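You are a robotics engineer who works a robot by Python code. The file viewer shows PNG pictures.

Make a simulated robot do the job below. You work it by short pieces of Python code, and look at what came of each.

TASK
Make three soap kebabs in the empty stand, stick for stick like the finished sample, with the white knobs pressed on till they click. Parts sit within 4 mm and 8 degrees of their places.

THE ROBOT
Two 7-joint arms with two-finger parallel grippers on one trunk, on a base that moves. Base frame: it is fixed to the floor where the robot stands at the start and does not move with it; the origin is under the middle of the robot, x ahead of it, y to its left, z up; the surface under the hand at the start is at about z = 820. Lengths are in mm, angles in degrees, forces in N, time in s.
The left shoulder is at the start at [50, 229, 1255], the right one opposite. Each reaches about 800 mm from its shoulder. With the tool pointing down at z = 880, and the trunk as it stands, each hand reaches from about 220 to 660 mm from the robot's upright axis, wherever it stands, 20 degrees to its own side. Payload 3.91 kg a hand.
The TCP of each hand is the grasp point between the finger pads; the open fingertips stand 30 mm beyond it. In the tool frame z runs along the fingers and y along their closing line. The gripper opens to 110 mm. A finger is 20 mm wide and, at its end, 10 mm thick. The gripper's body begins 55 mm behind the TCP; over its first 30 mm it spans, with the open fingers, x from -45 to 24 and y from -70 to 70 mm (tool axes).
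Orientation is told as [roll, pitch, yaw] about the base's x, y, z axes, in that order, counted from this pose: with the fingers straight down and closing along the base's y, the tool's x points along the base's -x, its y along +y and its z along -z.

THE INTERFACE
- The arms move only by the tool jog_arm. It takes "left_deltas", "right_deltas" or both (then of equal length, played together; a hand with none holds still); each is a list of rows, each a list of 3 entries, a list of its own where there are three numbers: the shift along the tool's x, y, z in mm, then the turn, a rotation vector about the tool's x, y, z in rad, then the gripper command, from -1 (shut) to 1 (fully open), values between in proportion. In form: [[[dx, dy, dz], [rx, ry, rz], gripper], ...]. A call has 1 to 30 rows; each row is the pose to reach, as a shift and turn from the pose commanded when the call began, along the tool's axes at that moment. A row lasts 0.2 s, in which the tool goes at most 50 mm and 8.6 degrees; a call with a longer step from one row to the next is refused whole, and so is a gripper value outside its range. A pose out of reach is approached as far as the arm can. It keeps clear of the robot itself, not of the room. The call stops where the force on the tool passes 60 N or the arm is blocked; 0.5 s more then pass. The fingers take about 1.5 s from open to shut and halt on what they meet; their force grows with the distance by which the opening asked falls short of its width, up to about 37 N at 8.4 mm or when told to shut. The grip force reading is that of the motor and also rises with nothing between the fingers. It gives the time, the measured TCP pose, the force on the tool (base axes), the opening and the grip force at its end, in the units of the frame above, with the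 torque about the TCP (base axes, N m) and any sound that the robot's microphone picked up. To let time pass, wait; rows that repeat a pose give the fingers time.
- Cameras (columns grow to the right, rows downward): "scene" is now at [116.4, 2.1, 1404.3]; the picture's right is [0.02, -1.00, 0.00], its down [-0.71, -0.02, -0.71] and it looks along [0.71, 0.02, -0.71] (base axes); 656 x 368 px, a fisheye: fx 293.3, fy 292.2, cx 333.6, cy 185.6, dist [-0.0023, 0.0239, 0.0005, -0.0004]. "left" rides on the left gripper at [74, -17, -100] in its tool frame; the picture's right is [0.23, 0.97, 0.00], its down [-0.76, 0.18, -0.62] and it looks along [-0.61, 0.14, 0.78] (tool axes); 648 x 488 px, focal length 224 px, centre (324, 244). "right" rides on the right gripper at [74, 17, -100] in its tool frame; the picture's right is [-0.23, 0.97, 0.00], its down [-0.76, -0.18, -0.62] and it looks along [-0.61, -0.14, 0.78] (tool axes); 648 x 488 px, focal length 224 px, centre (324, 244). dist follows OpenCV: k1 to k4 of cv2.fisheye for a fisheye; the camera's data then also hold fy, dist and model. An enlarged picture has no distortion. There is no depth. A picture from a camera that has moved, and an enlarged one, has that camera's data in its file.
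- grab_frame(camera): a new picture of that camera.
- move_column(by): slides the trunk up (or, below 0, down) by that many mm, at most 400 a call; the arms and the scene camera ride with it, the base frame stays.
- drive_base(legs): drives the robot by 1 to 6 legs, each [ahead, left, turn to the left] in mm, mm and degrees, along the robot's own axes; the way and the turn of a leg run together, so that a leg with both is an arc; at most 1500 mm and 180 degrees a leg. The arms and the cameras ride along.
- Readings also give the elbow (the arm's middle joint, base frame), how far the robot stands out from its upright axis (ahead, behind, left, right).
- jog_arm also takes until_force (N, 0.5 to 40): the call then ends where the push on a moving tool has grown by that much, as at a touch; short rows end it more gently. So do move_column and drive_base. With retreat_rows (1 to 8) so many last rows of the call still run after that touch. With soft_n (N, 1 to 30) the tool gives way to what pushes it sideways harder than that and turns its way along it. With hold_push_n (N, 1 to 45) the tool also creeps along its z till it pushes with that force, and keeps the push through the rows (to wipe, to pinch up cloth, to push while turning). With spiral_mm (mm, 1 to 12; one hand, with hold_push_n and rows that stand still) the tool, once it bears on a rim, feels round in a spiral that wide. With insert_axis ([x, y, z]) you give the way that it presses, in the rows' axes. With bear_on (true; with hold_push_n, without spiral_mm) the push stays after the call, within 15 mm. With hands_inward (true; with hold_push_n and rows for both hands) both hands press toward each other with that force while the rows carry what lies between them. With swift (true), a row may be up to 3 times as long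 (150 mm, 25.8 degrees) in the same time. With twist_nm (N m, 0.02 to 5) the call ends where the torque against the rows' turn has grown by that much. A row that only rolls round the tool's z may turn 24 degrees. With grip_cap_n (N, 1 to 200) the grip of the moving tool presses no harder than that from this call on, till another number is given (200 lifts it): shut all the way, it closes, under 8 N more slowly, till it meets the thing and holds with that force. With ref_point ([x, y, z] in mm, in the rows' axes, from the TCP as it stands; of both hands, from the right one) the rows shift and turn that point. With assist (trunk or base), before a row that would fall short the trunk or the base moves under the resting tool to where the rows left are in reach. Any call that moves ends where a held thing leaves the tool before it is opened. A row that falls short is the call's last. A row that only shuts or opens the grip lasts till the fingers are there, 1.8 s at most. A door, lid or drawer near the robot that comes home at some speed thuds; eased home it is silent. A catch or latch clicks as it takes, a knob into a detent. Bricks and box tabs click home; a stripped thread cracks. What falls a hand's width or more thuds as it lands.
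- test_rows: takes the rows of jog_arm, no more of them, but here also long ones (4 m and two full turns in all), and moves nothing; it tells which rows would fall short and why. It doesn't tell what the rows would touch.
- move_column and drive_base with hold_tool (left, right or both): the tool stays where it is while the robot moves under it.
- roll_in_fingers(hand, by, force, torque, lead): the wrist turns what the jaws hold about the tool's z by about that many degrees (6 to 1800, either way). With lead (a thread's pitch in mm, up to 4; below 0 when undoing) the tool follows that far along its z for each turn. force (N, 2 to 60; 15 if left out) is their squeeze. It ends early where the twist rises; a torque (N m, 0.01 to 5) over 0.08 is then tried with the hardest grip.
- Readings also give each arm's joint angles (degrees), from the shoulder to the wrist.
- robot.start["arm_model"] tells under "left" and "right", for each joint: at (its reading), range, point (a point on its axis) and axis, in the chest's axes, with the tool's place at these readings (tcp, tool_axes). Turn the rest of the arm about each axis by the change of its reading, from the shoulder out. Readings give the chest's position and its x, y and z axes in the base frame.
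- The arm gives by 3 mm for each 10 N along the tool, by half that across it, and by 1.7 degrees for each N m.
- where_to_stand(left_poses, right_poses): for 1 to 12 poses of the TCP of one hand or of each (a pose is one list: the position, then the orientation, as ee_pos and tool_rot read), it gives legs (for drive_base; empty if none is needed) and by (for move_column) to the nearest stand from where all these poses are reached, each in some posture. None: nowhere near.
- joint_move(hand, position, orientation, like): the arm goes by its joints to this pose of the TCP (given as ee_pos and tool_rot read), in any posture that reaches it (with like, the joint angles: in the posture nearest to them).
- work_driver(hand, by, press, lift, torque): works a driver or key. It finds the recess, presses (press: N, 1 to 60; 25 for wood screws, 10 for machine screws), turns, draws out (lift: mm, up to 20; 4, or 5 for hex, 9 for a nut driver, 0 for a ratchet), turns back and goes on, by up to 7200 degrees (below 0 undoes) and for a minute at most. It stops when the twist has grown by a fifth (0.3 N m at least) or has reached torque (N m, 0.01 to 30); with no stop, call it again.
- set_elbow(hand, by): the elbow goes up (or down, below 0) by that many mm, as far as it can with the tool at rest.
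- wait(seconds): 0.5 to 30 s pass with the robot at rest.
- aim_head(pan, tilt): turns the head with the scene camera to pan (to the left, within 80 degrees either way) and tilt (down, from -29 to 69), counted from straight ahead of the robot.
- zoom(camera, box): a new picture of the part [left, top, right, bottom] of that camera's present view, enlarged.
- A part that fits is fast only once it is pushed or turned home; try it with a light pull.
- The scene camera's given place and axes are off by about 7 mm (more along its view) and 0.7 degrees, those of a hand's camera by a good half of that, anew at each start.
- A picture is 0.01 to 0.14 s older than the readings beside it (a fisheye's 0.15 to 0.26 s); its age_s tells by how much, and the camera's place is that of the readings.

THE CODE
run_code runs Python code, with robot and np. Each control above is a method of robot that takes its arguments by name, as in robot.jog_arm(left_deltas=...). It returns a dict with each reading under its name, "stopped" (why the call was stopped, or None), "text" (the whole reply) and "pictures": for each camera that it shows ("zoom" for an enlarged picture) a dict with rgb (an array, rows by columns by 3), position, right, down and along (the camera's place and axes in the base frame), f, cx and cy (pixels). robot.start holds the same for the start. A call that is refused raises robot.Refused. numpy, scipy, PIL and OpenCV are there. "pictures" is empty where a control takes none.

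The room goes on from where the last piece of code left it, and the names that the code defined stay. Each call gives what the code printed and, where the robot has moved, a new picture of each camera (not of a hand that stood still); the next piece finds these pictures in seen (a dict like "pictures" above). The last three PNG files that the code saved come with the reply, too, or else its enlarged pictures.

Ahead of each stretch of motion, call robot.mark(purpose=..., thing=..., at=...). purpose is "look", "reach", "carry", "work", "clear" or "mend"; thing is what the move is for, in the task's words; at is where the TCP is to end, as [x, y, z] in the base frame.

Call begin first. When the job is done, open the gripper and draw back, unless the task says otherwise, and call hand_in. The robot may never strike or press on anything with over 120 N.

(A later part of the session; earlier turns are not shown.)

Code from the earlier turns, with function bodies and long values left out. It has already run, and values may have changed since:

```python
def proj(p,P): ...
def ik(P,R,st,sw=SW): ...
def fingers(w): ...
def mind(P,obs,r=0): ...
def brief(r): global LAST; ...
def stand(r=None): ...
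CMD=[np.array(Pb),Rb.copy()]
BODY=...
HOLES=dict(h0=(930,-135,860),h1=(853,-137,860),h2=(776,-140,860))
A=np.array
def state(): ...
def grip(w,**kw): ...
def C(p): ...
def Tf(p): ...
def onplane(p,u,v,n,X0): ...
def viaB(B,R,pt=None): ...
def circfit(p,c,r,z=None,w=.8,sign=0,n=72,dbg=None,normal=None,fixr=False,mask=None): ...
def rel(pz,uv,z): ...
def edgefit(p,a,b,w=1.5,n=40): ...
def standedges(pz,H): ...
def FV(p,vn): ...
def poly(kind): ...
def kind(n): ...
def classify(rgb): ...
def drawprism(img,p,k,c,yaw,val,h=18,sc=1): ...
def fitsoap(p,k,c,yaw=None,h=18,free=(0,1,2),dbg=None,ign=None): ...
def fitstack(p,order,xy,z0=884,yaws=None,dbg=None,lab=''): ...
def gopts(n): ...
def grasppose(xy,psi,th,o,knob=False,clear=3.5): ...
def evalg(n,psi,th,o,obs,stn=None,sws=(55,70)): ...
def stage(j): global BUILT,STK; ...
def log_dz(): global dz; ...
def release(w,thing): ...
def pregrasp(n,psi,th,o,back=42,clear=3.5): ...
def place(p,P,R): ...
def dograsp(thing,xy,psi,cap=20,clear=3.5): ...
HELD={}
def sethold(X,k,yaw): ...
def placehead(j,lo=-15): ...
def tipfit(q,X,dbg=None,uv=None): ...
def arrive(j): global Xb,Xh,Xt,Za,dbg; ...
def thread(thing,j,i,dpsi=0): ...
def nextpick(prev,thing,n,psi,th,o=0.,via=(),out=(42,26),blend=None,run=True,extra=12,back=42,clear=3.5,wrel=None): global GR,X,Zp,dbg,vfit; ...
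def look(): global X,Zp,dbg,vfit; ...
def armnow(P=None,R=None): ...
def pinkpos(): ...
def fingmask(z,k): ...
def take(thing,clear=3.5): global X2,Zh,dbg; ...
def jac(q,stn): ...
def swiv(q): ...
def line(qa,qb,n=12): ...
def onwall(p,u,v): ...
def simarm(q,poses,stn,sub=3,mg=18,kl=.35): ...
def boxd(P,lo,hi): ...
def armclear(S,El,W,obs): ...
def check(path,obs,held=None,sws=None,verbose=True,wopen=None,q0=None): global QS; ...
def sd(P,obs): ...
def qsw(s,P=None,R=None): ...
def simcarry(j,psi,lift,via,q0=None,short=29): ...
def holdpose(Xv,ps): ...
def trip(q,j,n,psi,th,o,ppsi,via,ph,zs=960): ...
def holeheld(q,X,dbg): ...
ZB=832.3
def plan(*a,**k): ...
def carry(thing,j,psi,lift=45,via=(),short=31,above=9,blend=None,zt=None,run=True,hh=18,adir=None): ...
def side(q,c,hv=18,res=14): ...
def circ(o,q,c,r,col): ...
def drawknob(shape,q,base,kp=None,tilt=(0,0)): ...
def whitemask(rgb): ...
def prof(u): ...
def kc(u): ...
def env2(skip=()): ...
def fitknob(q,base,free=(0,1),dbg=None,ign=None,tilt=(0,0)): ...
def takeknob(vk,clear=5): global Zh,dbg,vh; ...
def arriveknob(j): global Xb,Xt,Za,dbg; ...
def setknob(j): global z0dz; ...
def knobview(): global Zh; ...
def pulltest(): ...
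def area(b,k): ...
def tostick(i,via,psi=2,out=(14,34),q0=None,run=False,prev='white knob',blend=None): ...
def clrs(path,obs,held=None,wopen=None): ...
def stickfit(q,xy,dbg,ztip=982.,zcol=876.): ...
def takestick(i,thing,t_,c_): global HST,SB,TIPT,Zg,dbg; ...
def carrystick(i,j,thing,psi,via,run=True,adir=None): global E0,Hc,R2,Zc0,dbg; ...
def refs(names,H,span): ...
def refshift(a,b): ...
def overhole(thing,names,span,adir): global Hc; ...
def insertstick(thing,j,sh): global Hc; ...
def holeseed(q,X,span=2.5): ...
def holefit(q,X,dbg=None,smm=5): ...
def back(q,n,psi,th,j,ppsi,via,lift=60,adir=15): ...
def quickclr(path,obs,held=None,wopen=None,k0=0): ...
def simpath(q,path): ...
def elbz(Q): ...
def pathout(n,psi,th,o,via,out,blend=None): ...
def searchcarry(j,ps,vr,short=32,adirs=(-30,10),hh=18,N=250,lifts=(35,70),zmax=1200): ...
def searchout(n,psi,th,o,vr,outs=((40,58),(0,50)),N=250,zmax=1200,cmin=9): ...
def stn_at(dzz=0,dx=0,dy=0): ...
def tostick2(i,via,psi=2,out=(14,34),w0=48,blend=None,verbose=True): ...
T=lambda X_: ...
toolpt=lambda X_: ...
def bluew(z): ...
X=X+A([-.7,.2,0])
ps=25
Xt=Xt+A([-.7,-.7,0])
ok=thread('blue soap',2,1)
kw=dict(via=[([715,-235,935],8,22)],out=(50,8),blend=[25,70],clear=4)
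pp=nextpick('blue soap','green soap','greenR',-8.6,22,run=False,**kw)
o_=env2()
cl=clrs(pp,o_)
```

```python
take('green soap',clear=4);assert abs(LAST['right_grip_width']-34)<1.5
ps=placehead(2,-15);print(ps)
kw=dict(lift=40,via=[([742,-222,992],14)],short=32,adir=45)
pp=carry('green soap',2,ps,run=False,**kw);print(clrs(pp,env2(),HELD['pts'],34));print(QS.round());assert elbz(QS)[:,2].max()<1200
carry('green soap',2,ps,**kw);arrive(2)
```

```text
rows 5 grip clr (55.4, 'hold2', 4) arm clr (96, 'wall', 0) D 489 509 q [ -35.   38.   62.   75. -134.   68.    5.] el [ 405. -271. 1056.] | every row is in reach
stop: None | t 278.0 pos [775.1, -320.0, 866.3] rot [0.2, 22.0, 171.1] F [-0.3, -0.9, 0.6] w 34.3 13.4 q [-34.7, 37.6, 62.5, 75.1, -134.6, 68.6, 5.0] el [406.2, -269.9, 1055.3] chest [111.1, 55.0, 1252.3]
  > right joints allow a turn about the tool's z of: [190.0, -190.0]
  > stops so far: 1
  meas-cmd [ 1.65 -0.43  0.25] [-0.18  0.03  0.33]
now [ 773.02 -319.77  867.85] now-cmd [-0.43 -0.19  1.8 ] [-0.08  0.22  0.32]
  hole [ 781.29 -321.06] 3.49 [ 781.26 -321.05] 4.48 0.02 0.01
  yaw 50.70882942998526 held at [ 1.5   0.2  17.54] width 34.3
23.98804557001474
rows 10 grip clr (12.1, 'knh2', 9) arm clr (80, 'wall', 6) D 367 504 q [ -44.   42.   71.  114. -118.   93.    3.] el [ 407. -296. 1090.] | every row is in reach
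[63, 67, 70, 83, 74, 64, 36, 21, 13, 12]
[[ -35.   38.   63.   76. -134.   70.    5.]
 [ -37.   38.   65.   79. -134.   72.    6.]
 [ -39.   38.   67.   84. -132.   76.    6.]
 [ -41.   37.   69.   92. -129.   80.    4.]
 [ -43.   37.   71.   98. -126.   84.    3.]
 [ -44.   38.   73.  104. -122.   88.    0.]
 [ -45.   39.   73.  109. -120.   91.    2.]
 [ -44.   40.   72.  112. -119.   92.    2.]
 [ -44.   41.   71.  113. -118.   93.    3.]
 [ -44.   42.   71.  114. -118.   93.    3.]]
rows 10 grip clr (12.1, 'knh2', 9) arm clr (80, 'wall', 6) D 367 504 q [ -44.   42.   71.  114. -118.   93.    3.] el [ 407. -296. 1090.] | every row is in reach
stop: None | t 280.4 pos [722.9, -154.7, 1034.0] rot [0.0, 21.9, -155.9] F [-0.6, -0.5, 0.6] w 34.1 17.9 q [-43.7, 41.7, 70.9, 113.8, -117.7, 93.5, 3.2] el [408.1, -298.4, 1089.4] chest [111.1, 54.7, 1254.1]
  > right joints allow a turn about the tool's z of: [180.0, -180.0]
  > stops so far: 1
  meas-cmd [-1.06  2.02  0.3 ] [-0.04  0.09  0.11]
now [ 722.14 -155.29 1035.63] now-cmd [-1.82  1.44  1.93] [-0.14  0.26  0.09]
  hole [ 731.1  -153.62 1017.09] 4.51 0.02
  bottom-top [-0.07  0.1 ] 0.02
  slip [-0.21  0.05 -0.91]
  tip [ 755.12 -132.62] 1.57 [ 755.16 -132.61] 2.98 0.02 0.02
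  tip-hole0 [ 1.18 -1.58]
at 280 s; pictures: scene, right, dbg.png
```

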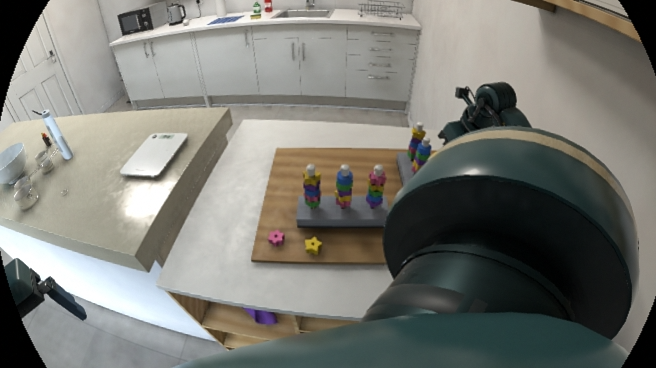

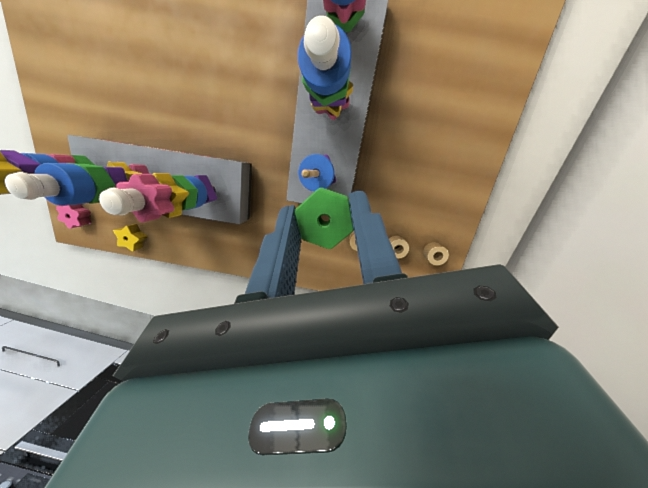

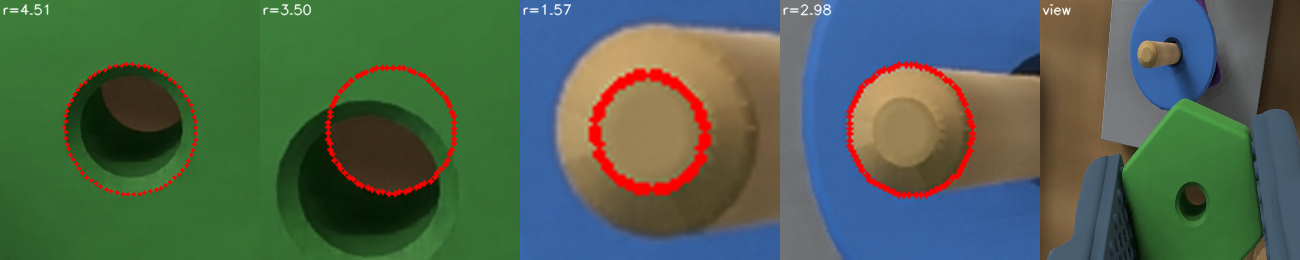

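```python
Xt=Xt+A([-.6,.7,-.7]);dz=1.0
ok=thread('green soap',2,2);print(ok)
print(gopts('starL'))
for psi_,o in ((64.7,6.7),(100.7,-6.7)):
    for th in (12,18,22,26): print('starL',psi_,th,evalg('starL',psi_,th,o,env2(('starL',))))
searchout('starL',64.7,20,6.7,[((560,640),(-80,20),(910,970),(40,65),(20,24))],outs=((40,70),(0,20)),N=200,cmin=8)
```

```text
rows 22 grip clr (35.5, 'kh1', 13) arm clr (83, 'wall', 0) D 368 397 q [ -40.   41.   56.  106. -124.   81.    3.] el [ 413. -285. 1078.] | every row is in reach
stop: None | t 286.2 pos [747.1, -133.7, 958.2] rot [0.0, 22.0, -156.0] F [-0.1, -0.7, -0.9] w 34.1 17.8 q [-40.3, 42.0, 56.2, 106.3, -124.1, 80.9, 3.6] el [412.5, -285.1, 1078.6] chest [111.1, 54.7, 1254.1]
  > right joints allow a turn about the tool's z of: [200.0, -180.0]
  > stops so far: 1
  meas-cmd [-0.35  1.42  1.59] [-0.   -0.    0.01]
  soap top 941.6 seat 941.0
True
[(np.float64(-43.3), -6.7), (np.float64(-7.3), 6.7), (np.float64(28.7), -6.7), (np.float64(64.7), 6.7), (np.float64(100.7), -6.7)]
starL 64.7 12 (364, 16, 'sstand', [87, 86], 'skn0', 30, 4)
starL 64.7 18 (352, 17, 'sstand', [91, 91], 'skn1', 27, 4)
starL 64.7 22 (346, 17, 'sstand', [94, 94], 'skn1', 25, 5)
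starL 64.7 26 (341, 17, 'sstand', [97, 97], 'sk1', 22, 5)
starL 100.7 12 (376, 15, 'sstand', [63, 63], 'skn1', 32, 4)
starL 100.7 18 (374, 9, 'sk1', [56, 56], 'skn1', 32, 4)
starL 100.7 22 (374, 6, 'sk1', [53, 53], 'skn1', 32, 4)
starL 100.7 26 (376, 5, 'sk1', [51, 51], 'skn1', 32, 4)
189
(12, 26, 'sstand', 1077, [-12.0, 43.0, 2.0, 124.0, -140.0, 84.0, 10.0], [61.0, 12.0], [([600.0, -35.0, 958.0], 41, 23)])
(12, 26, 'sstand', 1077, [-12.0, 39.0, 4.0, 124.0, -141.0, 87.0, 7.0], [57.0, 8.0], [([607.0, -77.0, 944.0], 42, 23)])
(12, 26, 'sstand', 1077, [-12.0, 44.0, 1.0, 124.0, -139.0, 83.0, 11.0], [67.0, 19.0], [([602.0, -4.0, 948.0], 43, 20)])
(12, 26, 'sstand', 1077, [-12.0, 45.0, 1.0, 124.0, -139.0, 83.0, 11.0], [63.0, 8.0], [([597.0, -7.0, 964.0], 49, 22)])
(12, 26, 'sstand', 1077, [-12.0, 42.0, 2.0, 124.0, -140.0, 85.0, 9.0], [61.0, 9.0], [([587.0, 7.0, 927.0], 58, 20)])
(12, 26, 'sstand', 1077, [-12.0, 45.0, 0.0, 124.0, -139.0, 83.0, 11.0], [60.0, 19.0], [([607.0, -12.0, 957.0], 44, 21)])
(12, 26, 'sstand', 1077, [-12.0, 43.0, 2.0, 124.0, -140.0, 84.0, 9.0], [68.0, 12.0], [([593.0, 19.0, 943.0], 45, 23)])
(12, 25, 'sk1', 1077, [-12.0, 47.0, -0.0, 124.0, -138.0, 82.0, 12.0], [66.0, 15.0], [([611.0, 12.0, 959.0], 42, 20)])
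at 286 s; pictures: scene, right
```

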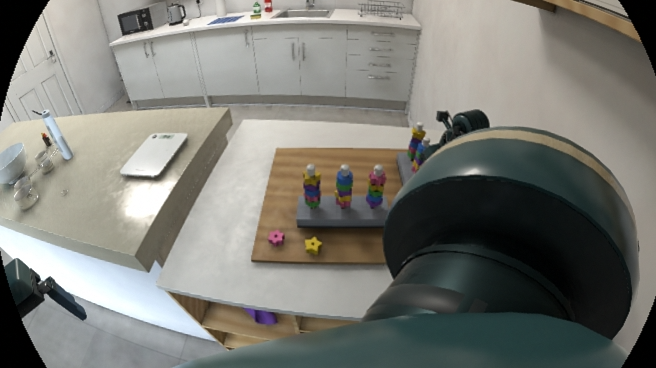

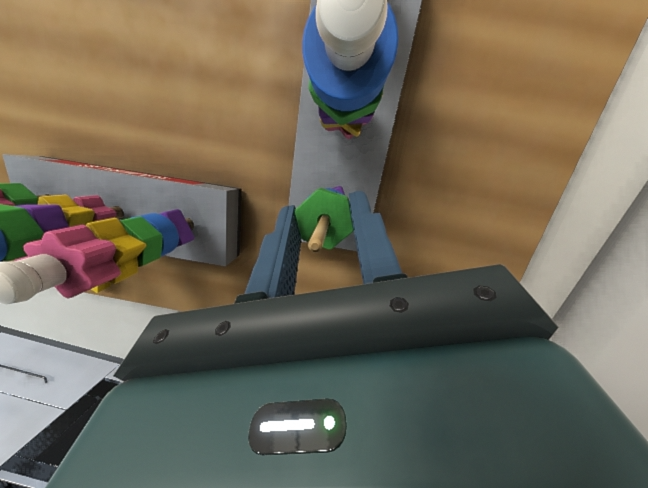

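```python
ob=env2(('kh2','knh2'))
for th in (12,16,20,24):
    P,R=grasppose(HOLES['h2'][:2],53.5,th,6.7,clear=4);P=P+[0,0,941-ZB];print(th,mind(P+np.vstack([BODY,fingers(55)])@R.T,ob),ik(P,R,stand(),A([55.,70]))is not None)
kw=dict(o=6.7,via=[([598,-10,945],48,20)],out=(60,10),blend=[30,70],clear=4)
plan('green soap','yellow soap','starL',64.7,18,**kw);pp=nextpick('green soap','yellow soap','starL',64.7,18,run=False,**kw);print(clrs(pp,env2()));print(QS.round())
```

```text
12 (14.152630806420902, 'kh1') True
16 (13.794354928719336, 'kh1') True
20 (13.485480040162749, 'kh1') True
24 (13.226885523453134, 'kh1') True
rows 12 grip clr (6.9, 'kh2', 0) arm clr (78, 'wall', 2) D 274 389 q [ -10.   45.   -1.  123. -138.   86.   11.] el [ 484. -194. 1034.] | every row is in reach
   at grasp [ -10.   42.   -5.  117. -142.   80.    9.] [ 474. -188. 1023.] (90.83811182800024, 'skn1') (352, 17, 'sstand', [91, 91], 'skn1', 27, 4)
rows 12 grip clr (6.9, 'kh2', 0) arm clr (78, 'wall', 2) D 274 389 q [ -10.   45.   -1.  123. -138.   86.   11.] el [ 484. -194. 1034.] | every row is in reach
[0, 9, 27, 37, 58, 50, 38, 37, 37, 27, 27, 26]
[[ -42.   40.   58.  108. -124.   81.    3.]
 [ -45.   36.   61.  113. -124.   82.    2.]
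 [ -47.   32.   62.  120. -123.   83.    2.]
 [ -48.   31.   57.  125. -124.   83.    2.]
 [ -47.   32.   52.  130. -126.   83.    3.]
 [ -46.   33.   46.  133. -128.   83.    5.]
 [ -43.   37.   38.  134. -131.   83.    7.]
 [ -36.   41.   28.  134. -134.   84.   10.]
 [ -27.   44.   17.  131. -136.   84.   12.]
 [ -18.   46.    7.  127. -137.   85.   12.]
 [ -12.   45.    1.  124. -138.   86.   12.]
 [ -10.   45.   -1.  123. -138.   86.   11.]]
at 286 s; pictures: scene
```

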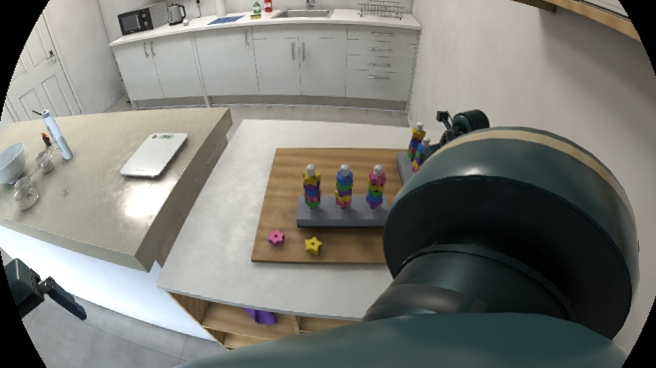

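```python
kw=dict(o=6.7,via=[([602,-15,935],48,19)],out=(58,8),blend=[30,70],clear=4)
nextpick('green soap','yellow soap','starL',64.7,18,**kw)
```

```text
rows 12 grip clr (6.9, 'kh2', 0) arm clr (78, 'wall', 2) D 282 390 q [ -10.   44.   -0.  123. -138.   86.   11.] el [ 483. -193. 1032.] | every row is in reach
stop: None | t 286.8 pos [747.2, -133.7, 958.1] rot [0.0, 22.0, -156.0] F [-0.8, 0.1, -1.0] w 45.9 0.1 q [-40.2, 41.9, 56.1, 106.3, -124.1, 80.9, 3.6] el [412.5, -285.1, 1078.6] chest [111.0, 54.7, 1254.1]
  > right joints allow a turn about the tool's z of: [200.0, -180.0]
  > stops so far: 1
  meas-cmd [-0.25  1.42  1.49] [-0.   -0.    0.01]
stop: None | t 289.5 pos [593.0, 141.7, 912.4] rot [0.4, 17.9, -115.3] F [-0.2, -0.1, 0.9] w 54.3 0.1 q [-9.6, 44.9, -0.6, 123.8, -138.3, 86.7, 11.6] el [486.0, -192.5, 1035.0] chest [111.0, 54.8, 1253.9]
  > right joints allow a turn about the tool's z of: [190.0, -210.0]
  > stops so far: 1
  meas-cmd [-0.45 -0.69  3.  ] [-0.25 -0.3  -0.12]
now [592.21 142.52 912.43] now-cmd [-1.23  0.13  3.03] [-0.37 -0.13 -0.12]
  hole [596.81 148.64] 3.51 [596.8  148.64] 4.53 0.02 0.02
  fit [596.8  148.64  64.75  17.  ] map (np.float64(596.1637243586316), np.float64(148.1388175825383))
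at 290 s; pictures: scene, right, dbg.png
```

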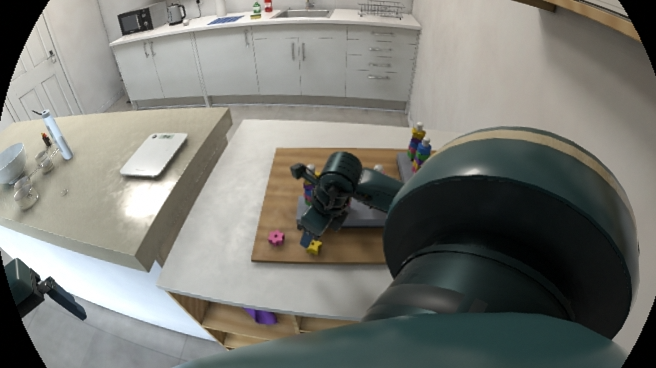

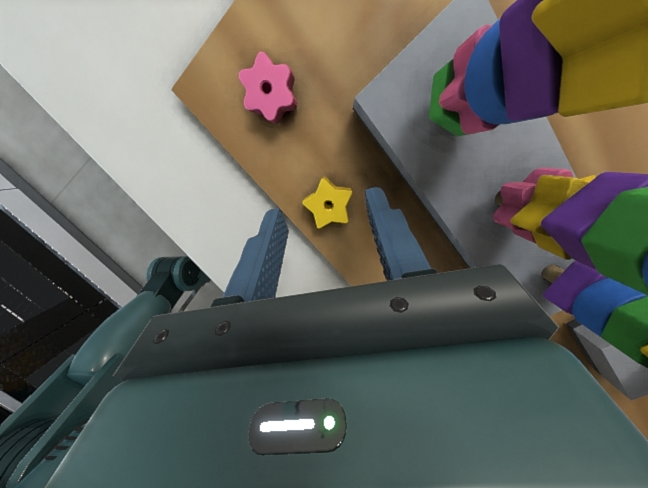

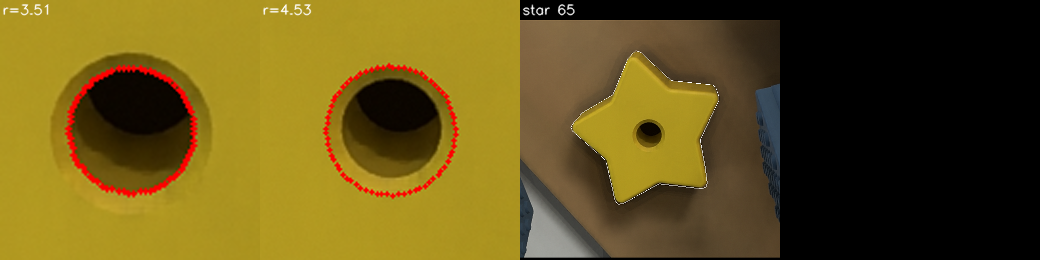

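```python
dz=2.2;take('yellow soap',clear=4)
ps=placehead(2,0);print(ps)
searchcarry(2,ps,[((600,650),(-60,20),(930,1010),(50,62))],short=34,adirs=(15,40),N=200,lifts=(30,60))
```

```text
rows 5 grip clr (16.3, 'sstand', 4) arm clr (90, 'skn1', 4) D 328 354 q [ -10.   42.   -5.  117. -142.   80.    9.] el [ 473. -187. 1022.] | every row is in reach
stop: None | t 292.0 pos [596.4, 148.3, 867.6] rot [0.2, 18.0, -115.5] F [0.8, 0.2, -0.1] w 43.1 17.7 q [-9.5, 42.2, -5.0, 116.9, -142.4, 79.9, 9.2] el [473.8, -188.9, 1020.1] chest [111.0, 54.7, 1253.9]
  > right joints allow a turn about the tool's z of: [190.0, -210.0]
  > stops so far: 1
  meas-cmd [-0.49 -0.53  1.88] [-0.08 -0.17 -0.33]
now [596.92 148.72 867.16] now-cmd [ 0.03 -0.11  1.43] [-0.38 -0.1  -0.22]
  hole [596.45 147.92] 3.54 [596.42 147.9 ] 4.54 0.02 0.01
  yaw 65.00658029404332 held at [-6.23 -0.02 15.85] width 43.1
53.263732205956686
138
(13, 13, 'sk2', 1102, [-43.0, 46.0, 70.0, 107.0, -108.0, 98.0, -25.0], 50, 19, [([626.0, -1.0, 974.0], 53)])
(13, 12, 'sk2', 1102, [-43.0, 46.0, 70.0, 107.0, -108.0, 98.0, -25.0], 50, 21, [([628.0, -4.0, 984.0], 54)])
(13, 13, 'knh2', 1102, [-43.0, 46.0, 70.0, 108.0, -108.0, 98.0, -24.0], 51, 16, [([621.0, -19.0, 978.0], 50)])
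(13, 13, 'knh2', 1102, [-43.0, 46.0, 70.0, 107.0, -108.0, 98.0, -25.0], 57, 21, [([619.0, -7.0, 981.0], 58)])
(13, 13, 'knh2', 1102, [-43.0, 46.0, 70.0, 108.0, -108.0, 97.0, -24.0], 58, 16, [([626.0, -20.0, 994.0], 55)])
(13, 9, 'sk2', 1102, [-43.0, 46.0, 70.0, 107.0, -108.0, 98.0, -25.0], 49, 21, [([644.0, -34.0, 981.0], 51)])
(13, 13, 'knh2', 1103, [-43.0, 46.0, 70.0, 107.0, -108.0, 97.0, -25.0], 47, 19, [([622.0, 8.0, 1005.0], 62)])
(13, 12, 'knh2', 1103, [-43.0, 46.0, 70.0, 107.0, -108.0, 97.0, -25.0], 39, 23, [([627.0, -13.0, 969.0], 50)])
at 292 s; pictures: scene, right, dbg.png
```

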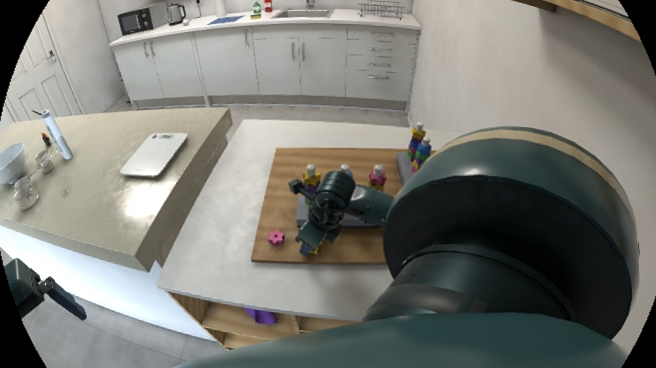

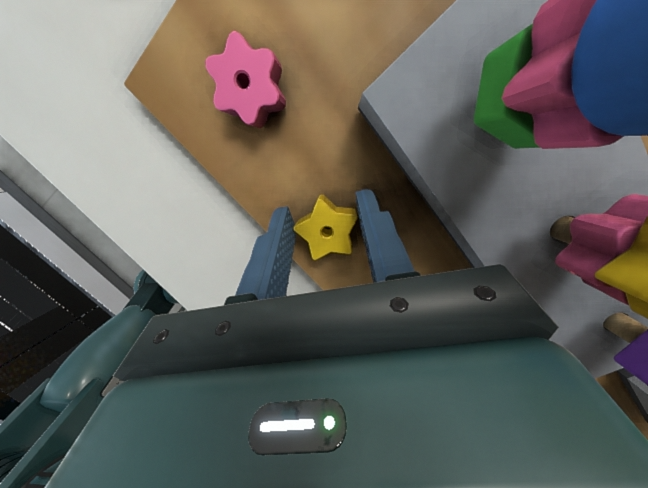

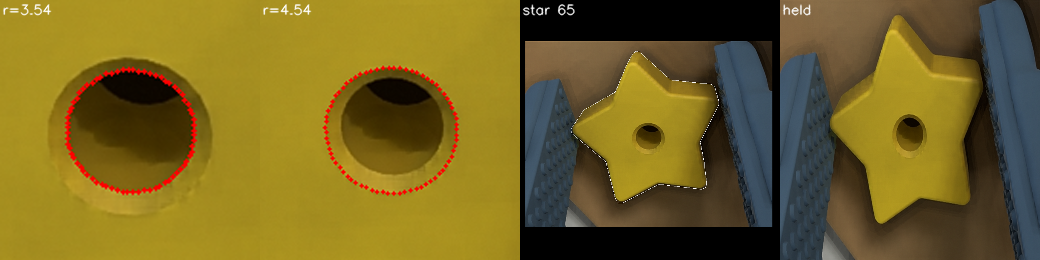

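```python
kw=dict(lift=45,via=[([612,-35,985],55)],short=35,adir=30)
pp=carry('yellow soap',2,ps,run=False,**kw);print(clrs(pp,env2(),HELD['pts'],43));print(QS.round())
cl=clrs(pp,env2(('knh2',)),HELD['pts'],43);assert min(cl)>15,cl
p,_,_=state();print(proj(C(p),CMD[0]+CMD[1]@(pp[-1][1].T@(A([*HOLES['h2'][:2],991])-pp[-1][0]))))
carry('yellow soap',2,ps,**kw);arrive(2)
```

```text
rows 13 grip clr (13.6, 'knh2', 12) arm clr (82, 'wall', 12) D 273 397 q [ -44.   46.   71.  106. -107.   97.  -26.] el [ 429. -297. 1106.] | every row is in reach
[22, 22, 29, 29, 40, 37, 33, 46, 58, 31, 15, 15, 14]
[[  -9.   43.   -4.  118. -141.   81.    9.]
 [  -9.   44.   -3.  120. -140.   84.   10.]
 [ -12.   46.    3.  125. -136.   86.   12.]
 [ -22.   48.   14.  129. -132.   86.   11.]
 [ -31.   47.   27.  132. -128.   88.    8.]
 [ -38.   44.   39.  135. -123.   90.    4.]
 [ -42.   41.   50.  134. -118.   92.   -1.]
 [ -44.   39.   58.  131. -114.   94.   -7.]
 [ -44.   40.   64.  124. -111.   96.  -13.]
 [ -44.   43.   67.  117. -109.   96.  -19.]
 [ -44.   45.   69.  111. -108.   97.  -23.]
 [ -44.   46.   70.  108. -108.   97.  -25.]
 [ -44.   46.   71.  106. -107.   97.  -26.]]
now [596.92 148.72 867.16] now-cmd [ 0.03 -0.11  1.43] [-0.38 -0.1  -0.22]
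[338.81 172.64]
rows 13 grip clr (13.6, 'knh2', 12) arm clr (82, 'wall', 12) D 273 397 q [ -44.   46.   71.  106. -107.   97.  -26.] el [ 429. -297. 1106.] | every row is in reach
stop: None | t 294.9 pos [725.5, -146.8, 1035.6] rot [0.0, 18.1, -126.6] F [-0.5, 0.0, 0.6] w 42.4 17.6 q [-43.4, 46.7, 70.8, 106.3, -107.5, 97.6, -26.1] el [428.5, -296.2, 1106.3] chest [110.7, 55.2, 1251.6]
  > right joints allow a turn about the tool's z of: [200.0, -150.0]
  > stops so far: 1
  meas-cmd [1.24 0.93 0.6 ] [ 0.08 -0.06  0.14]
now [ 723.65 -146.76 1037.87] now-cmd [-0.61  0.97  2.87] [ 0.07 -0.03  0.29]
  hole [ 723.81 -148.41 1018.6 ] 4.51 0.02
  bottom-top [ 0.05 -0.15] 0.06
  slip [0.18 0.13 0.6 ]
  tip [ 753.35 -132.54] 1.57 [ 753.5  -132.45] 3.07 0.02 0.05
  tip-hole0 [-0.59 -1.5 ]
at 295 s; pictures: scene, right, dbg.png
```

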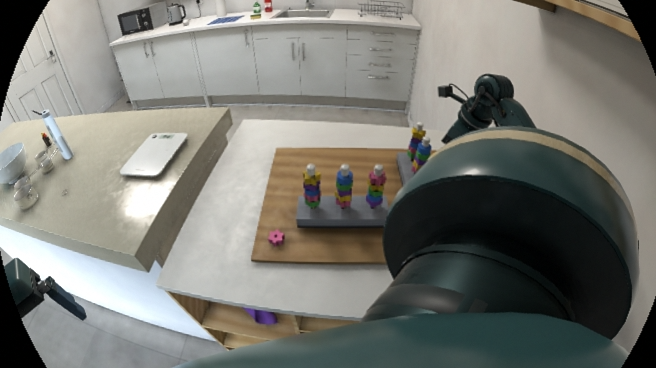

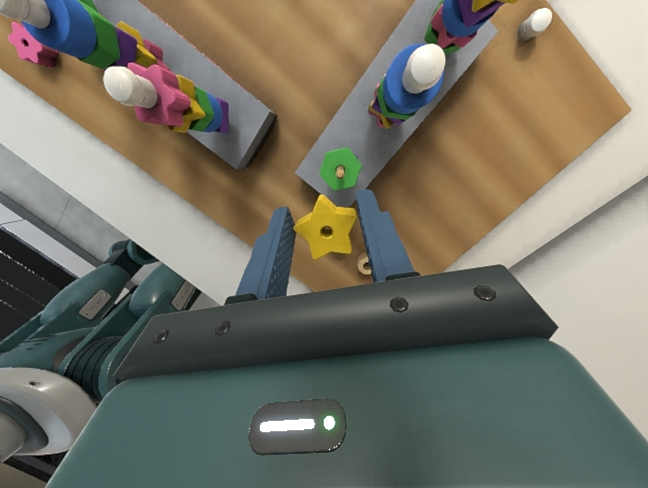

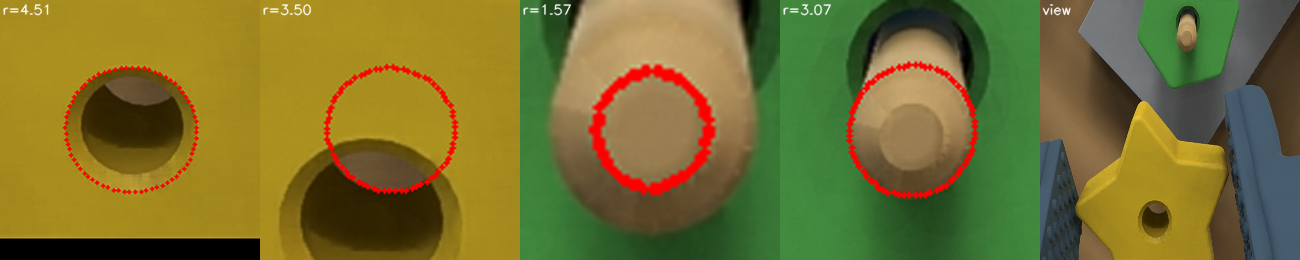

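```python
dz=1.5;Xt=Xt+A([.2,.5,-.9])
ok=thread('yellow soap',2,3);print(ok)
print(gopts('pinkLn'))
for psi_,o in gopts('pinkLn'):
    for th in (10,15,20): print('pinkLn',psi_,th,evalg('pinkLn',psi_,th,o,env2(('pinkLn',))))
```

```text
rows 19 grip clr (14.2, 'kh1', 13) arm clr (84, 'wall', 0) D 400 429 q [ -40.   49.   58.   98. -111.   87.  -28.] el [ 444. -287. 1099.] | every row is in reach
stop: None | t 299.9 pos [754.1, -131.7, 974.6] rot [0.1, 18.2, -126.6] F [0.2, -0.2, 0.1] w 42.4 17.9 q [-40.2, 48.5, 58.4, 98.3, -110.9, 86.6, -28.0] el [443.3, -285.6, 1098.7] chest [110.5, 55.2, 1251.7]
  > right joints allow a turn about the tool's z of: [220.0, -140.0]
  > stops so far: 1
  meas-cmd [ 0.15 -0.5   0.7 ] [ 0.1  -0.2   0.11]
  soap top 958.2 seat 959.0
True
[(np.float64(-33.0), 0), (np.float64(27.0), 0), (np.float64(87.0), 0)]
pinkLn -33.0 10 (446, 18, 'sk0', [81, 78], 'skn0', 23, 6)
pinkLn -33.0 15 (446, 30, 'sk0', [89, 83], 'skn0', 20, 6)
pinkLn -33.0 20 (447, 43, 'sk0', [92, 82], 'sk2', 16, 6)
pinkLn 27.0 10 (421, 20, 'sstand', [83, 80], 'skn0', 31, 5)
pinkLn 27.0 15 (407, 21, 'sstand', [94, 89], 'skn0', 25, 5)
pinkLn 27.0 20 (396, 22, 'sstand', [104, 93], 'sk1', 18, 5)
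pinkLn 87.0 10 (428, 19, 'sk0', [59, 59], 'skn0', 38, 6)
pinkLn 87.0 15 (419, 12, 'sk0', [57, 56], 'skn0', 40, 5)
pinkLn 87.0 20 (411, 7, 'sk0', [53, 53], 'skn0', 39, 5)
at 300 s; pictures: scene, right
```

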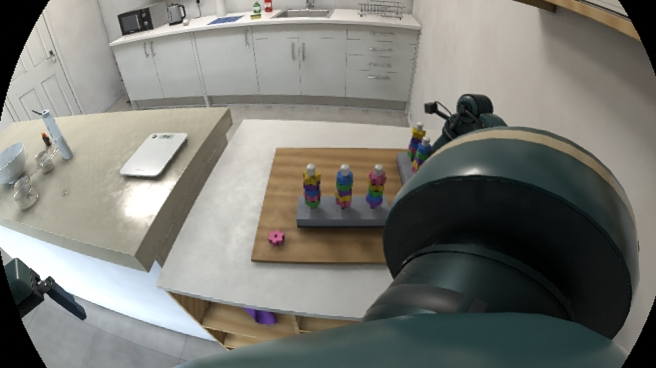

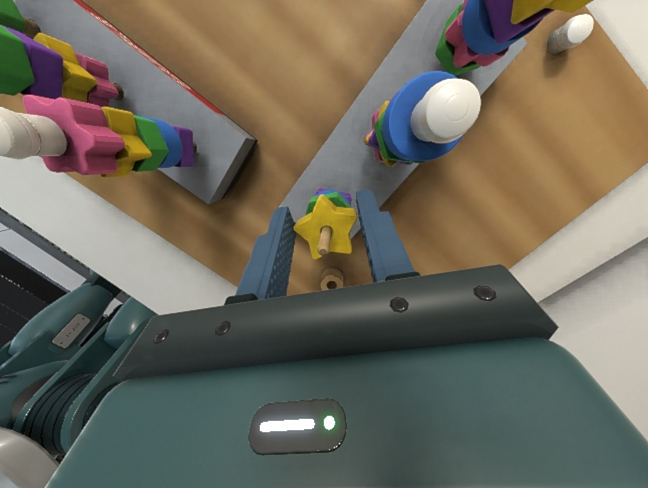

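```python
searchout('pinkLn',87,10,0,[((590,660),(-130,-60),(960,1000),(53,65),(14,18)),((550,600),(40,130),(915,970),(65,87),(10,14))],outs=((40,65),(0,20)),N=200,cmin=8)
searchout('pinkLn',27,12,0,[((590,660),(-130,-60),(960,1000),(45,60),(14,18)),((550,600),(40,130),(915,970),(30,55),(10,14))],outs=((40,65),(0,20)),N=200,cmin=8)
```

```text
114
(15, 14, 'kh2', 1096, [20.0, 40.0, -21.0, 104.0, -133.0, 96.0, -8.0], [57.0, 7.0], [([642.0, -115.0, 976.0], 62, 16), ([569.0, 124.0, 919.0], 68, 11)])
(15, 14, 'sk0', 1096, [21.0, 42.0, -23.0, 104.0, -132.0, 94.0, -7.0], [63.0, 9.0], [([643.0, -127.0, 986.0], 54, 15), ([580.0, 127.0, 930.0], 74, 10)])
(15, 13, 'kh2', 1096, [20.0, 40.0, -22.0, 104.0, -133.0, 95.0, -8.0], [52.0, 4.0], [([594.0, -89.0, 963.0], 56, 15), ([581.0, 124.0, 949.0], 71, 12)])
(15, 13, 'sk0', 1097, [20.0, 41.0, -23.0, 104.0, -132.0, 95.0, -8.0], [58.0, 16.0], [([617.0, -81.0, 979.0], 56, 17), ([571.0, 100.0, 938.0], 80, 11)])
(15, 13, 'sk0', 1096, [21.0, 42.0, -24.0, 104.0, -131.0, 93.0, -7.0], [59.0, 9.0], [([614.0, -66.0, 979.0], 54, 14), ([579.0, 108.0, 950.0], 70, 12)])
(15, 12, 'sk0', 1102, [22.0, 44.0, -26.0, 104.0, -130.0, 92.0, -6.0], [57.0, 0.0], [([644.0, -101.0, 996.0], 62, 17), ([579.0, 97.0, 956.0], 72, 11)])
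(15, 12, 'sk0', 1096, [21.0, 42.0, -24.0, 104.0, -131.0, 94.0, -7.0], [64.0, 10.0], [([658.0, -124.0, 975.0], 55, 16), ([571.0, 68.0, 961.0], 67, 13)])
(15, 11, 'sk0', 1096, [20.0, 40.0, -21.0, 104.0, -133.0, 95.0, -8.0], [56.0, 10.0], [([618.0, -85.0, 986.0], 58, 14), ([571.0, 74.0, 918.0], 79, 11)])
132
(15, 22, 'kh2', 1096, [20.0, 36.0, -25.0, 107.0, -148.0, 101.0, 54.0], [64.0, 1.0], [([652.0, -129.0, 976.0], 60, 16), ([599.0, 45.0, 930.0], 43, 13)])
(15, 22, 'kh2', 1096, [20.0, 36.0, -25.0, 107.0, -147.0, 101.0, 55.0], [62.0, 6.0], [([621.0, -106.0, 964.0], 50, 16), ([597.0, 47.0, 942.0], 37, 11)])
(15, 20, 'kh2', 1096, [20.0, 37.0, -26.0, 107.0, -147.0, 101.0, 55.0], [63.0, 9.0], [([646.0, -112.0, 987.0], 53, 18), ([592.0, 123.0, 932.0], 39, 11)])
(15, 20, 'kh2', 1096, [20.0, 36.0, -24.0, 107.0, -148.0, 101.0, 54.0], [58.0, 0.0], [([633.0, -126.0, 966.0], 57, 15), ([587.0, 121.0, 925.0], 41, 13)])
(15, 20, 'kh2', 1096, [20.0, 36.0, -25.0, 107.0, -148.0, 101.0, 55.0], [63.0, 4.0], [([646.0, -105.0, 992.0], 48, 17), ([589.0, 61.0, 952.0], 53, 13)])
(15, 19, 'kh2', 1097, [20.0, 36.0, -25.0, 107.0, -148.0, 101.0, 54.0], [62.0, 17.0], [([621.0, -80.0, 976.0], 54, 16), ([585.0, 66.0, 940.0], 44, 14)])
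(15, 19, 'kh2', 1096, [21.0, 37.0, -26.0, 107.0, -146.0, 100.0, 56.0], [63.0, 10.0], [([611.0, -64.0, 968.0], 48, 18), ([591.0, 42.0, 970.0], 39, 13)])
(15, 19, 'kh2', 1096, [20.0, 36.0, -25.0, 107.0, -147.0, 101.0, 55.0], [62.0, 1.0], [([628.0, -90.0, 972.0], 48, 15), ([589.0, 49.0, 936.0], 34, 13)])
at 300 s; pictures: none, as the robot has not moved
```

```python
kw=dict(via=[([622,-112,968],50,16),([590,55,935],38,12)],out=(62,5),blend=[25,70,70],clear=4)
plan('yellow soap','pink soap','pinkLn',27,11,**kw);pp=nextpick('yellow soap','pink soap','pinkLn',27,11,run=False,**kw);print(clrs(pp,env2()));print(QS.round());print(elbz(QS)[:,2].round())
```

```text
rows 15 grip clr (7.9, 'kh2', 0) arm clr (75, 'wall', 3) D 275 426 q [  21.   36.  -25.  107. -147.  102.   54.] el [ 526.  -67. 1018.] | every row is in reach
   at grasp [  20.   36.  -29.  101. -148.   94.   54.] [ 524.  -73. 1017.] (87.81381195992851, 'skn0') (418, 20, 'sstand', [85, 82], 'skn0', 30, 5)
rows 15 grip clr (7.9, 'kh2', 0) arm clr (75, 'wall', 3) D 275 426 q [  21.   36.  -25.  107. -147.  102.   54.] el [ 526.  -67. 1018.] | every row is in reach
[5, 11, 22, 31, 57, 81, 59, 47, 43, 46, 36, 31, 27, 25, 27]
[[ -41.   47.   60.   99. -111.   87.  -29.]
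 [ -44.   44.   64.  101. -110.   89.  -31.]
 [ -47.   38.   67.  108. -111.   90.  -30.]
 [ -48.   34.   65.  117. -113.   91.  -24.]
 [ -48.   32.   61.  125. -116.   91.  -16.]
 [ -46.   32.   55.  131. -122.   92.   -6.]
 [ -42.   35.   45.  134. -127.   94.    6.]
 [ -35.   38.   34.  134. -133.   96.   17.]
 [ -26.   41.   22.  133. -137.   99.   27.]
 [ -15.   42.   10.  130. -141.  101.   35.]
 [  -4.   41.   -1.  125. -144.  102.   41.]
 [   6.   39.  -11.  119. -146.  103.   46.]
 [  14.   36.  -17.  113. -148.  103.   49.]
 [  18.   35.  -22.  108. -148.  102.   52.]
 [  21.   36.  -25.  107. -147.  102.   54.]]
[1097. 1094. 1088. 1081. 1074. 1067. 1058. 1048. 1037. 1027. 1018. 1012. 1010. 1014. 1018.]
at 300 s; pictures: scene
```

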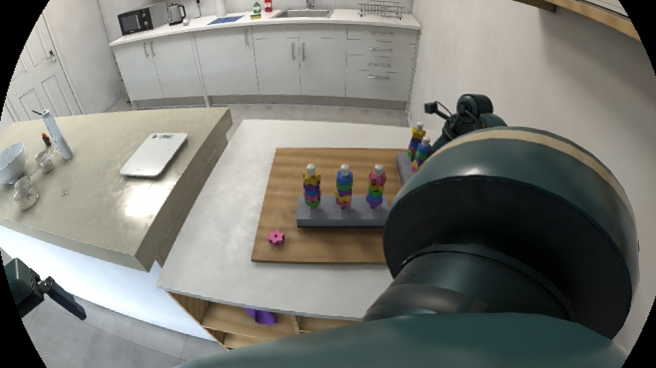

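```python
nextpick('yellow soap','pink soap','pinkLn',27,11,**kw);print(armnow())
```

```text
rows 15 grip clr (7.9, 'kh2', 0) arm clr (75, 'wall', 3) D 275 426 q [  21.   36.  -25.  107. -147.  102.   54.] el [ 526.  -67. 1018.] | every row is in reach
stop: None | t 300.5 pos [753.9, -131.2, 973.2] rot [0.1, 18.2, -126.6] F [-0.3, 0.3, 0.0] w 54.7 0.0 q [-40.2, 48.4, 58.2, 98.3, -110.9, 86.5, -28.0] el [443.3, -285.6, 1098.7] chest [110.5, 55.2, 1251.6]
  > right joints allow a turn about the tool's z of: [220.0, -140.0]
  > stops so far: 1
  meas-cmd [-0.05  0.   -0.7 ] [ 0.1  -0.2   0.11]
stop: None | t 304.0 pos [604.3, 233.2, 911.8] rot [0.1, 11.0, -152.8] F [-0.1, -0.5, -0.6] w 52.7 0.1 q [24.4, 41.4, -31.9, 106.8, -141.3, 97.8, 59.3] el [546.9, -76.8, 1040.8] chest [110.5, 55.2, 1252.0]
  > right joints allow a turn about the tool's z of: [130.0, -250.0]
  > stops so far: 1
  meas-cmd [-0.31 -2.68  2.34] [-0.09 -0.04  0.18]
now [603.18 234.57 912.39] now-cmd [-1.42 -1.31  2.92] [-0.21  0.08  0.06]
  hole [612.46 239.9 ] 3.52 [612.45 239.88] 4.53 0.02 0.02
  fit [612.45 239.89  56.74  17.  ] map (np.float64(611.7639789115358), np.float64(239.52461563038216))
(np.float64(52.0), (99.85674922252392, 'skn2'))
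at 304 s; pictures: scene, right, dbg.png
```

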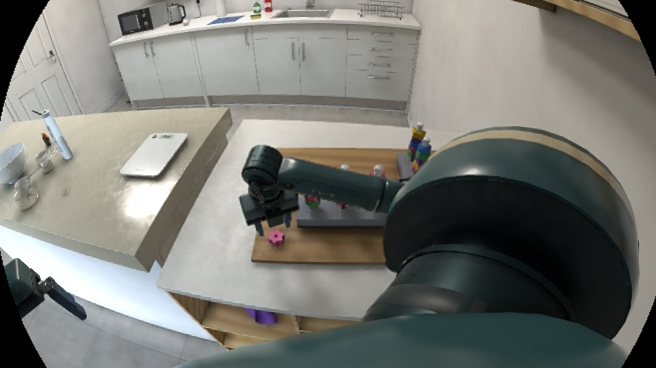

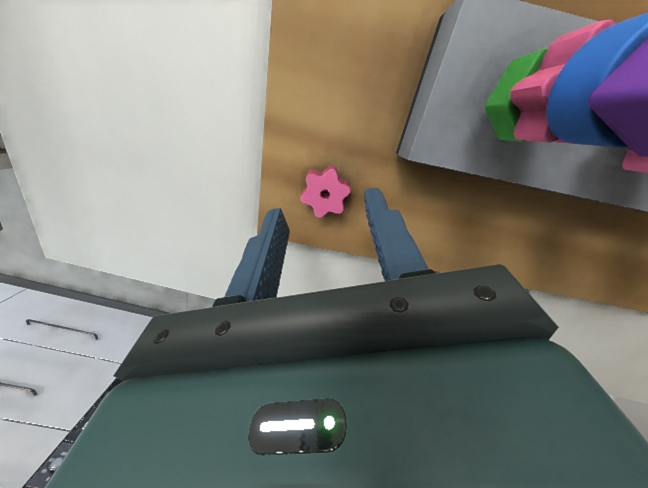

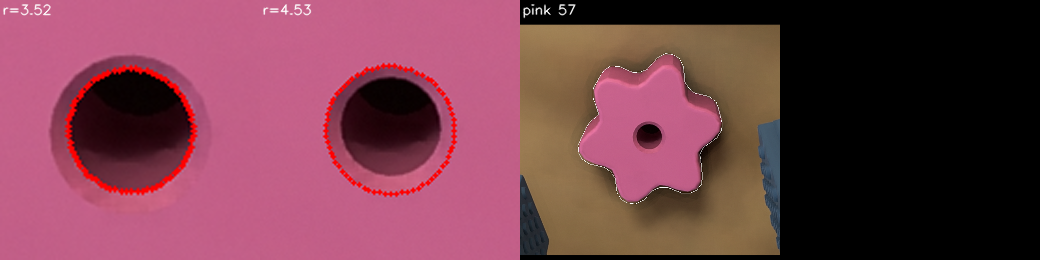

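```python
dz=2.0;X=X+A([-.3,-.6,0]);take('pink soap',clear=4)
ps=placehead(2,-15);print(ps)
searchcarry(2,ps,[((570,620),(40,130),(900,970),(20,35)),((610,670),(-90,-20),(960,1020),(8,25))],short=34,adirs=(-25,5),N=200,lifts=(25,50))
```

```text
rows 5 grip clr (19.3, 'sstand', 4) arm clr (85, 'skn0', 4) D 399 419 q [  22.   40.  -34.  101. -144.   91.   58.] el [ 539.  -76. 1031.] | every row is in reach
stop: None | t 306.3 pos [606.6, 236.2, 867.5] rot [0.1, 11.0, -153.4] F [-0.3, 0.9, 0.1] w 40.5 17.9 q [22.1, 39.8, -34.1, 101.2, -144.4, 91.1, 58.4] el [538.2, -77.1, 1033.9] chest [110.5, 55.2, 1252.0]
  > right joints allow a turn about the tool's z of: [130.0, -250.0]
  > stops so far: 1
  meas-cmd [-1.97 -1.29  1.84] [-0.09 -0.04 -0.15]
now [607.11 237.33 868.95] now-cmd [-1.46 -0.16  3.3 ] [-0.02  0.08 -0.16]
  hole [613.58 239.85] 3.5 [613.54 239.85] 4.5 0.02 0.01
  yaw 56.81110055589026 held at [ 2.19  0.13 17.64] width 40.5
5.41936819410973
166
(14, 13, 'knh2', 1157, [-49.0, 54.0, 65.0, 113.0, -114.0, 99.0, 35.0], 28, -24, [([616.0, 125.0, 943.0], 22), ([654.0, -65.0, 986.0], 16)])
(14, 13, 'knh2', 1163, [-49.0, 53.0, 66.0, 114.0, -114.0, 99.0, 35.0], 28, -16, [([611.0, 115.0, 937.0], 27), ([665.0, -72.0, 1001.0], 13)])
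(14, 13, 'knh2', 1165, [-49.0, 54.0, 66.0, 114.0, -114.0, 99.0, 35.0], 26, -18, [([611.0, 68.0, 932.0], 23), ([639.0, -24.0, 1010.0], 13)])
(14, 13, 'knh2', 1166, [-49.0, 53.0, 66.0, 114.0, -114.0, 99.0, 34.0], 29, -6, [([614.0, 62.0, 931.0], 23), ([651.0, -33.0, 963.0], 9)])
(14, 13, 'knh2', 1167, [-49.0, 52.0, 67.0, 113.0, -115.0, 99.0, 33.0], 28, -2, [([608.0, 80.0, 927.0], 24), ([665.0, -60.0, 961.0], 15)])
(14, 13, 'knh2', 1167, [-49.0, 54.0, 65.0, 113.0, -114.0, 99.0, 35.0], 29, -23, [([619.0, 99.0, 909.0], 22), ([651.0, -23.0, 1018.0], 21)])
(14, 13, 'knh2', 1167, [-49.0, 54.0, 65.0, 114.0, -114.0, 99.0, 35.0], 37, -21, [([617.0, 90.0, 923.0], 24), ([656.0, -43.0, 1010.0], 17)])
(14, 12, 'sk2', 1168, [-49.0, 53.0, 66.0, 114.0, -114.0, 99.0, 34.0], 43, -14, [([618.0, 111.0, 920.0], 21), ([668.0, -70.0, 997.0], 15)])
at 306 s; pictures: scene, right, dbg.png
```

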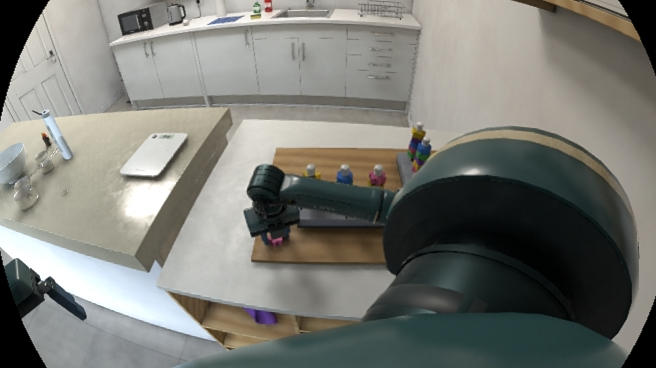

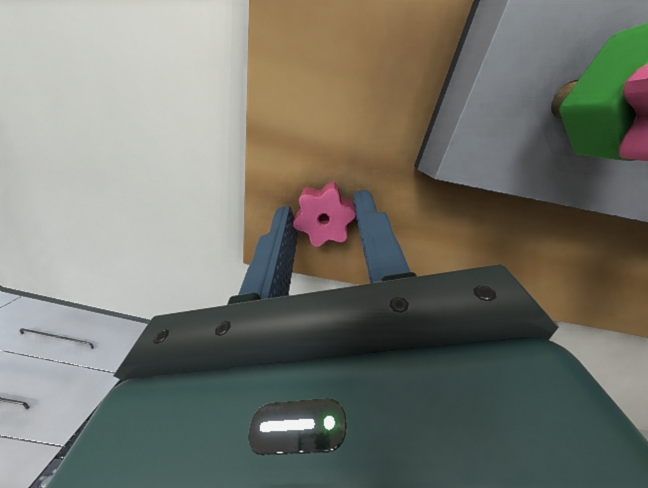

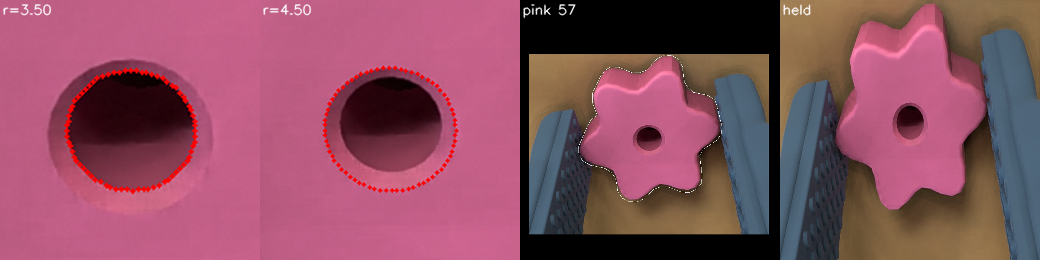

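```python
kw=dict(lift=30,via=[([598,95,930],24),([640,-60,990],14)],short=34,adir=-12)
pp=carry('pink soap',2,ps,run=False,**kw);print(clrs(pp,env2(),HELD['pts'],41));print(QS.round());print(elbz(QS).round())
cl=clrs(pp,env2(('knh2',)),HELD['pts'],41);assert min(cl)>15 and elbz(QS)[:,2].max()<1200,cl
carry('pink soap',2,ps,**kw);arrive(2)
```

```text
rows 15 grip clr (13.2, 'knh2', 14) arm clr (76, 'wall', 10) D 276 415 q [ -49.   53.   66.  114. -114.   99.   34.] el [ 451. -302. 1134.] | every row is in reach
[25, 24, 23, 28, 41, 51, 49, 46, 36, 36, 40, 46, 29, 16, 13]
[[  23.   40.  -34.  102. -144.   92.   58.]
 [  23.   41.  -33.  105. -142.   95.   59.]
 [  20.   45.  -30.  110. -140.   96.   60.]
 [  14.   52.  -25.  117. -137.   96.   63.]
 [   6.   59.  -19.  124. -132.   93.   65.]
 [  -6.   67.  -10.  128. -127.   88.   67.]
 [ -31.   76.   13.  132. -122.   81.   69.]
 [ -43.   64.   32.  134. -122.   88.   60.]
 [ -47.   57.   43.  134. -121.   92.   52.]
 [ -50.   52.   52.  132. -119.   95.   46.]
 [ -49.   49.   58.  128. -117.   98.   41.]
 [ -49.   50.   62.  123. -116.   99.   37.]
 [ -49.   51.   64.  118. -115.   99.   36.]
 [ -49.   53.   66.  115. -115.   99.   35.]
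 [ -49.   53.   66.  114. -114.   99.   34.]]
[[ 541.  -76. 1033.]
 [ 545.  -79. 1038.]
 [ 548. -102. 1046.]
 [ 550. -139. 1063.]
 [ 551. -177. 1088.]
 [ 552. -214. 1129.]
 [ 548. -246. 1179.]
 [ 503. -276. 1149.]
 [ 469. -293. 1135.]
 [ 445. -302. 1127.]
 [ 433. -304. 1120.]
 [ 437. -303. 1123.]
 [ 444. -303. 1128.]
 [ 449. -302. 1132.]
 [ 451. -302. 1134.]]
rows 15 grip clr (13.2, 'knh2', 14) arm clr (76, 'wall', 10) D 276 415 q [ -49.   53.   66.  114. -114.   99.   34.] el [ 451. -302. 1134.] | every row is in reach
stop: None | t 309.8 pos [714.7, -126.2, 1036.6] rot [-0.2, 11.2, -174.6] F [-0.3, 0.0, -0.7] w 40.5 18.1 q [-46.5, 52.1, 65.2, 113.7, -115.7, 100.7, 33.4] el [449.9, -295.9, 1127.4] chest [110.6, 55.2, 1251.5]
  > right joints allow a turn about the tool's z of: [140.0, -210.0]
  > stops so far: 1
  meas-cmd [-0.47 -1.84  1.7 ] [ 0.21 -0.18  0.02]
now [ 714.05 -124.6  1036.75] now-cmd [-1.12 -0.24  1.85] [ 0.31  0.01 -0.11]
  hole [ 720.63 -123.95 1017.79] 4.51 0.01
  bottom-top [-0.12  0.14] 0.06
  slip [-0.05  0.02 -0.21]
  tip [ 754.25 -131.28] 1.59 [ 754.27 -131.25] 3.0 0.02 0.03
  tip-hole0 [ 0.31 -0.24]
at 310 s; pictures: scene, right, dbg.png
```

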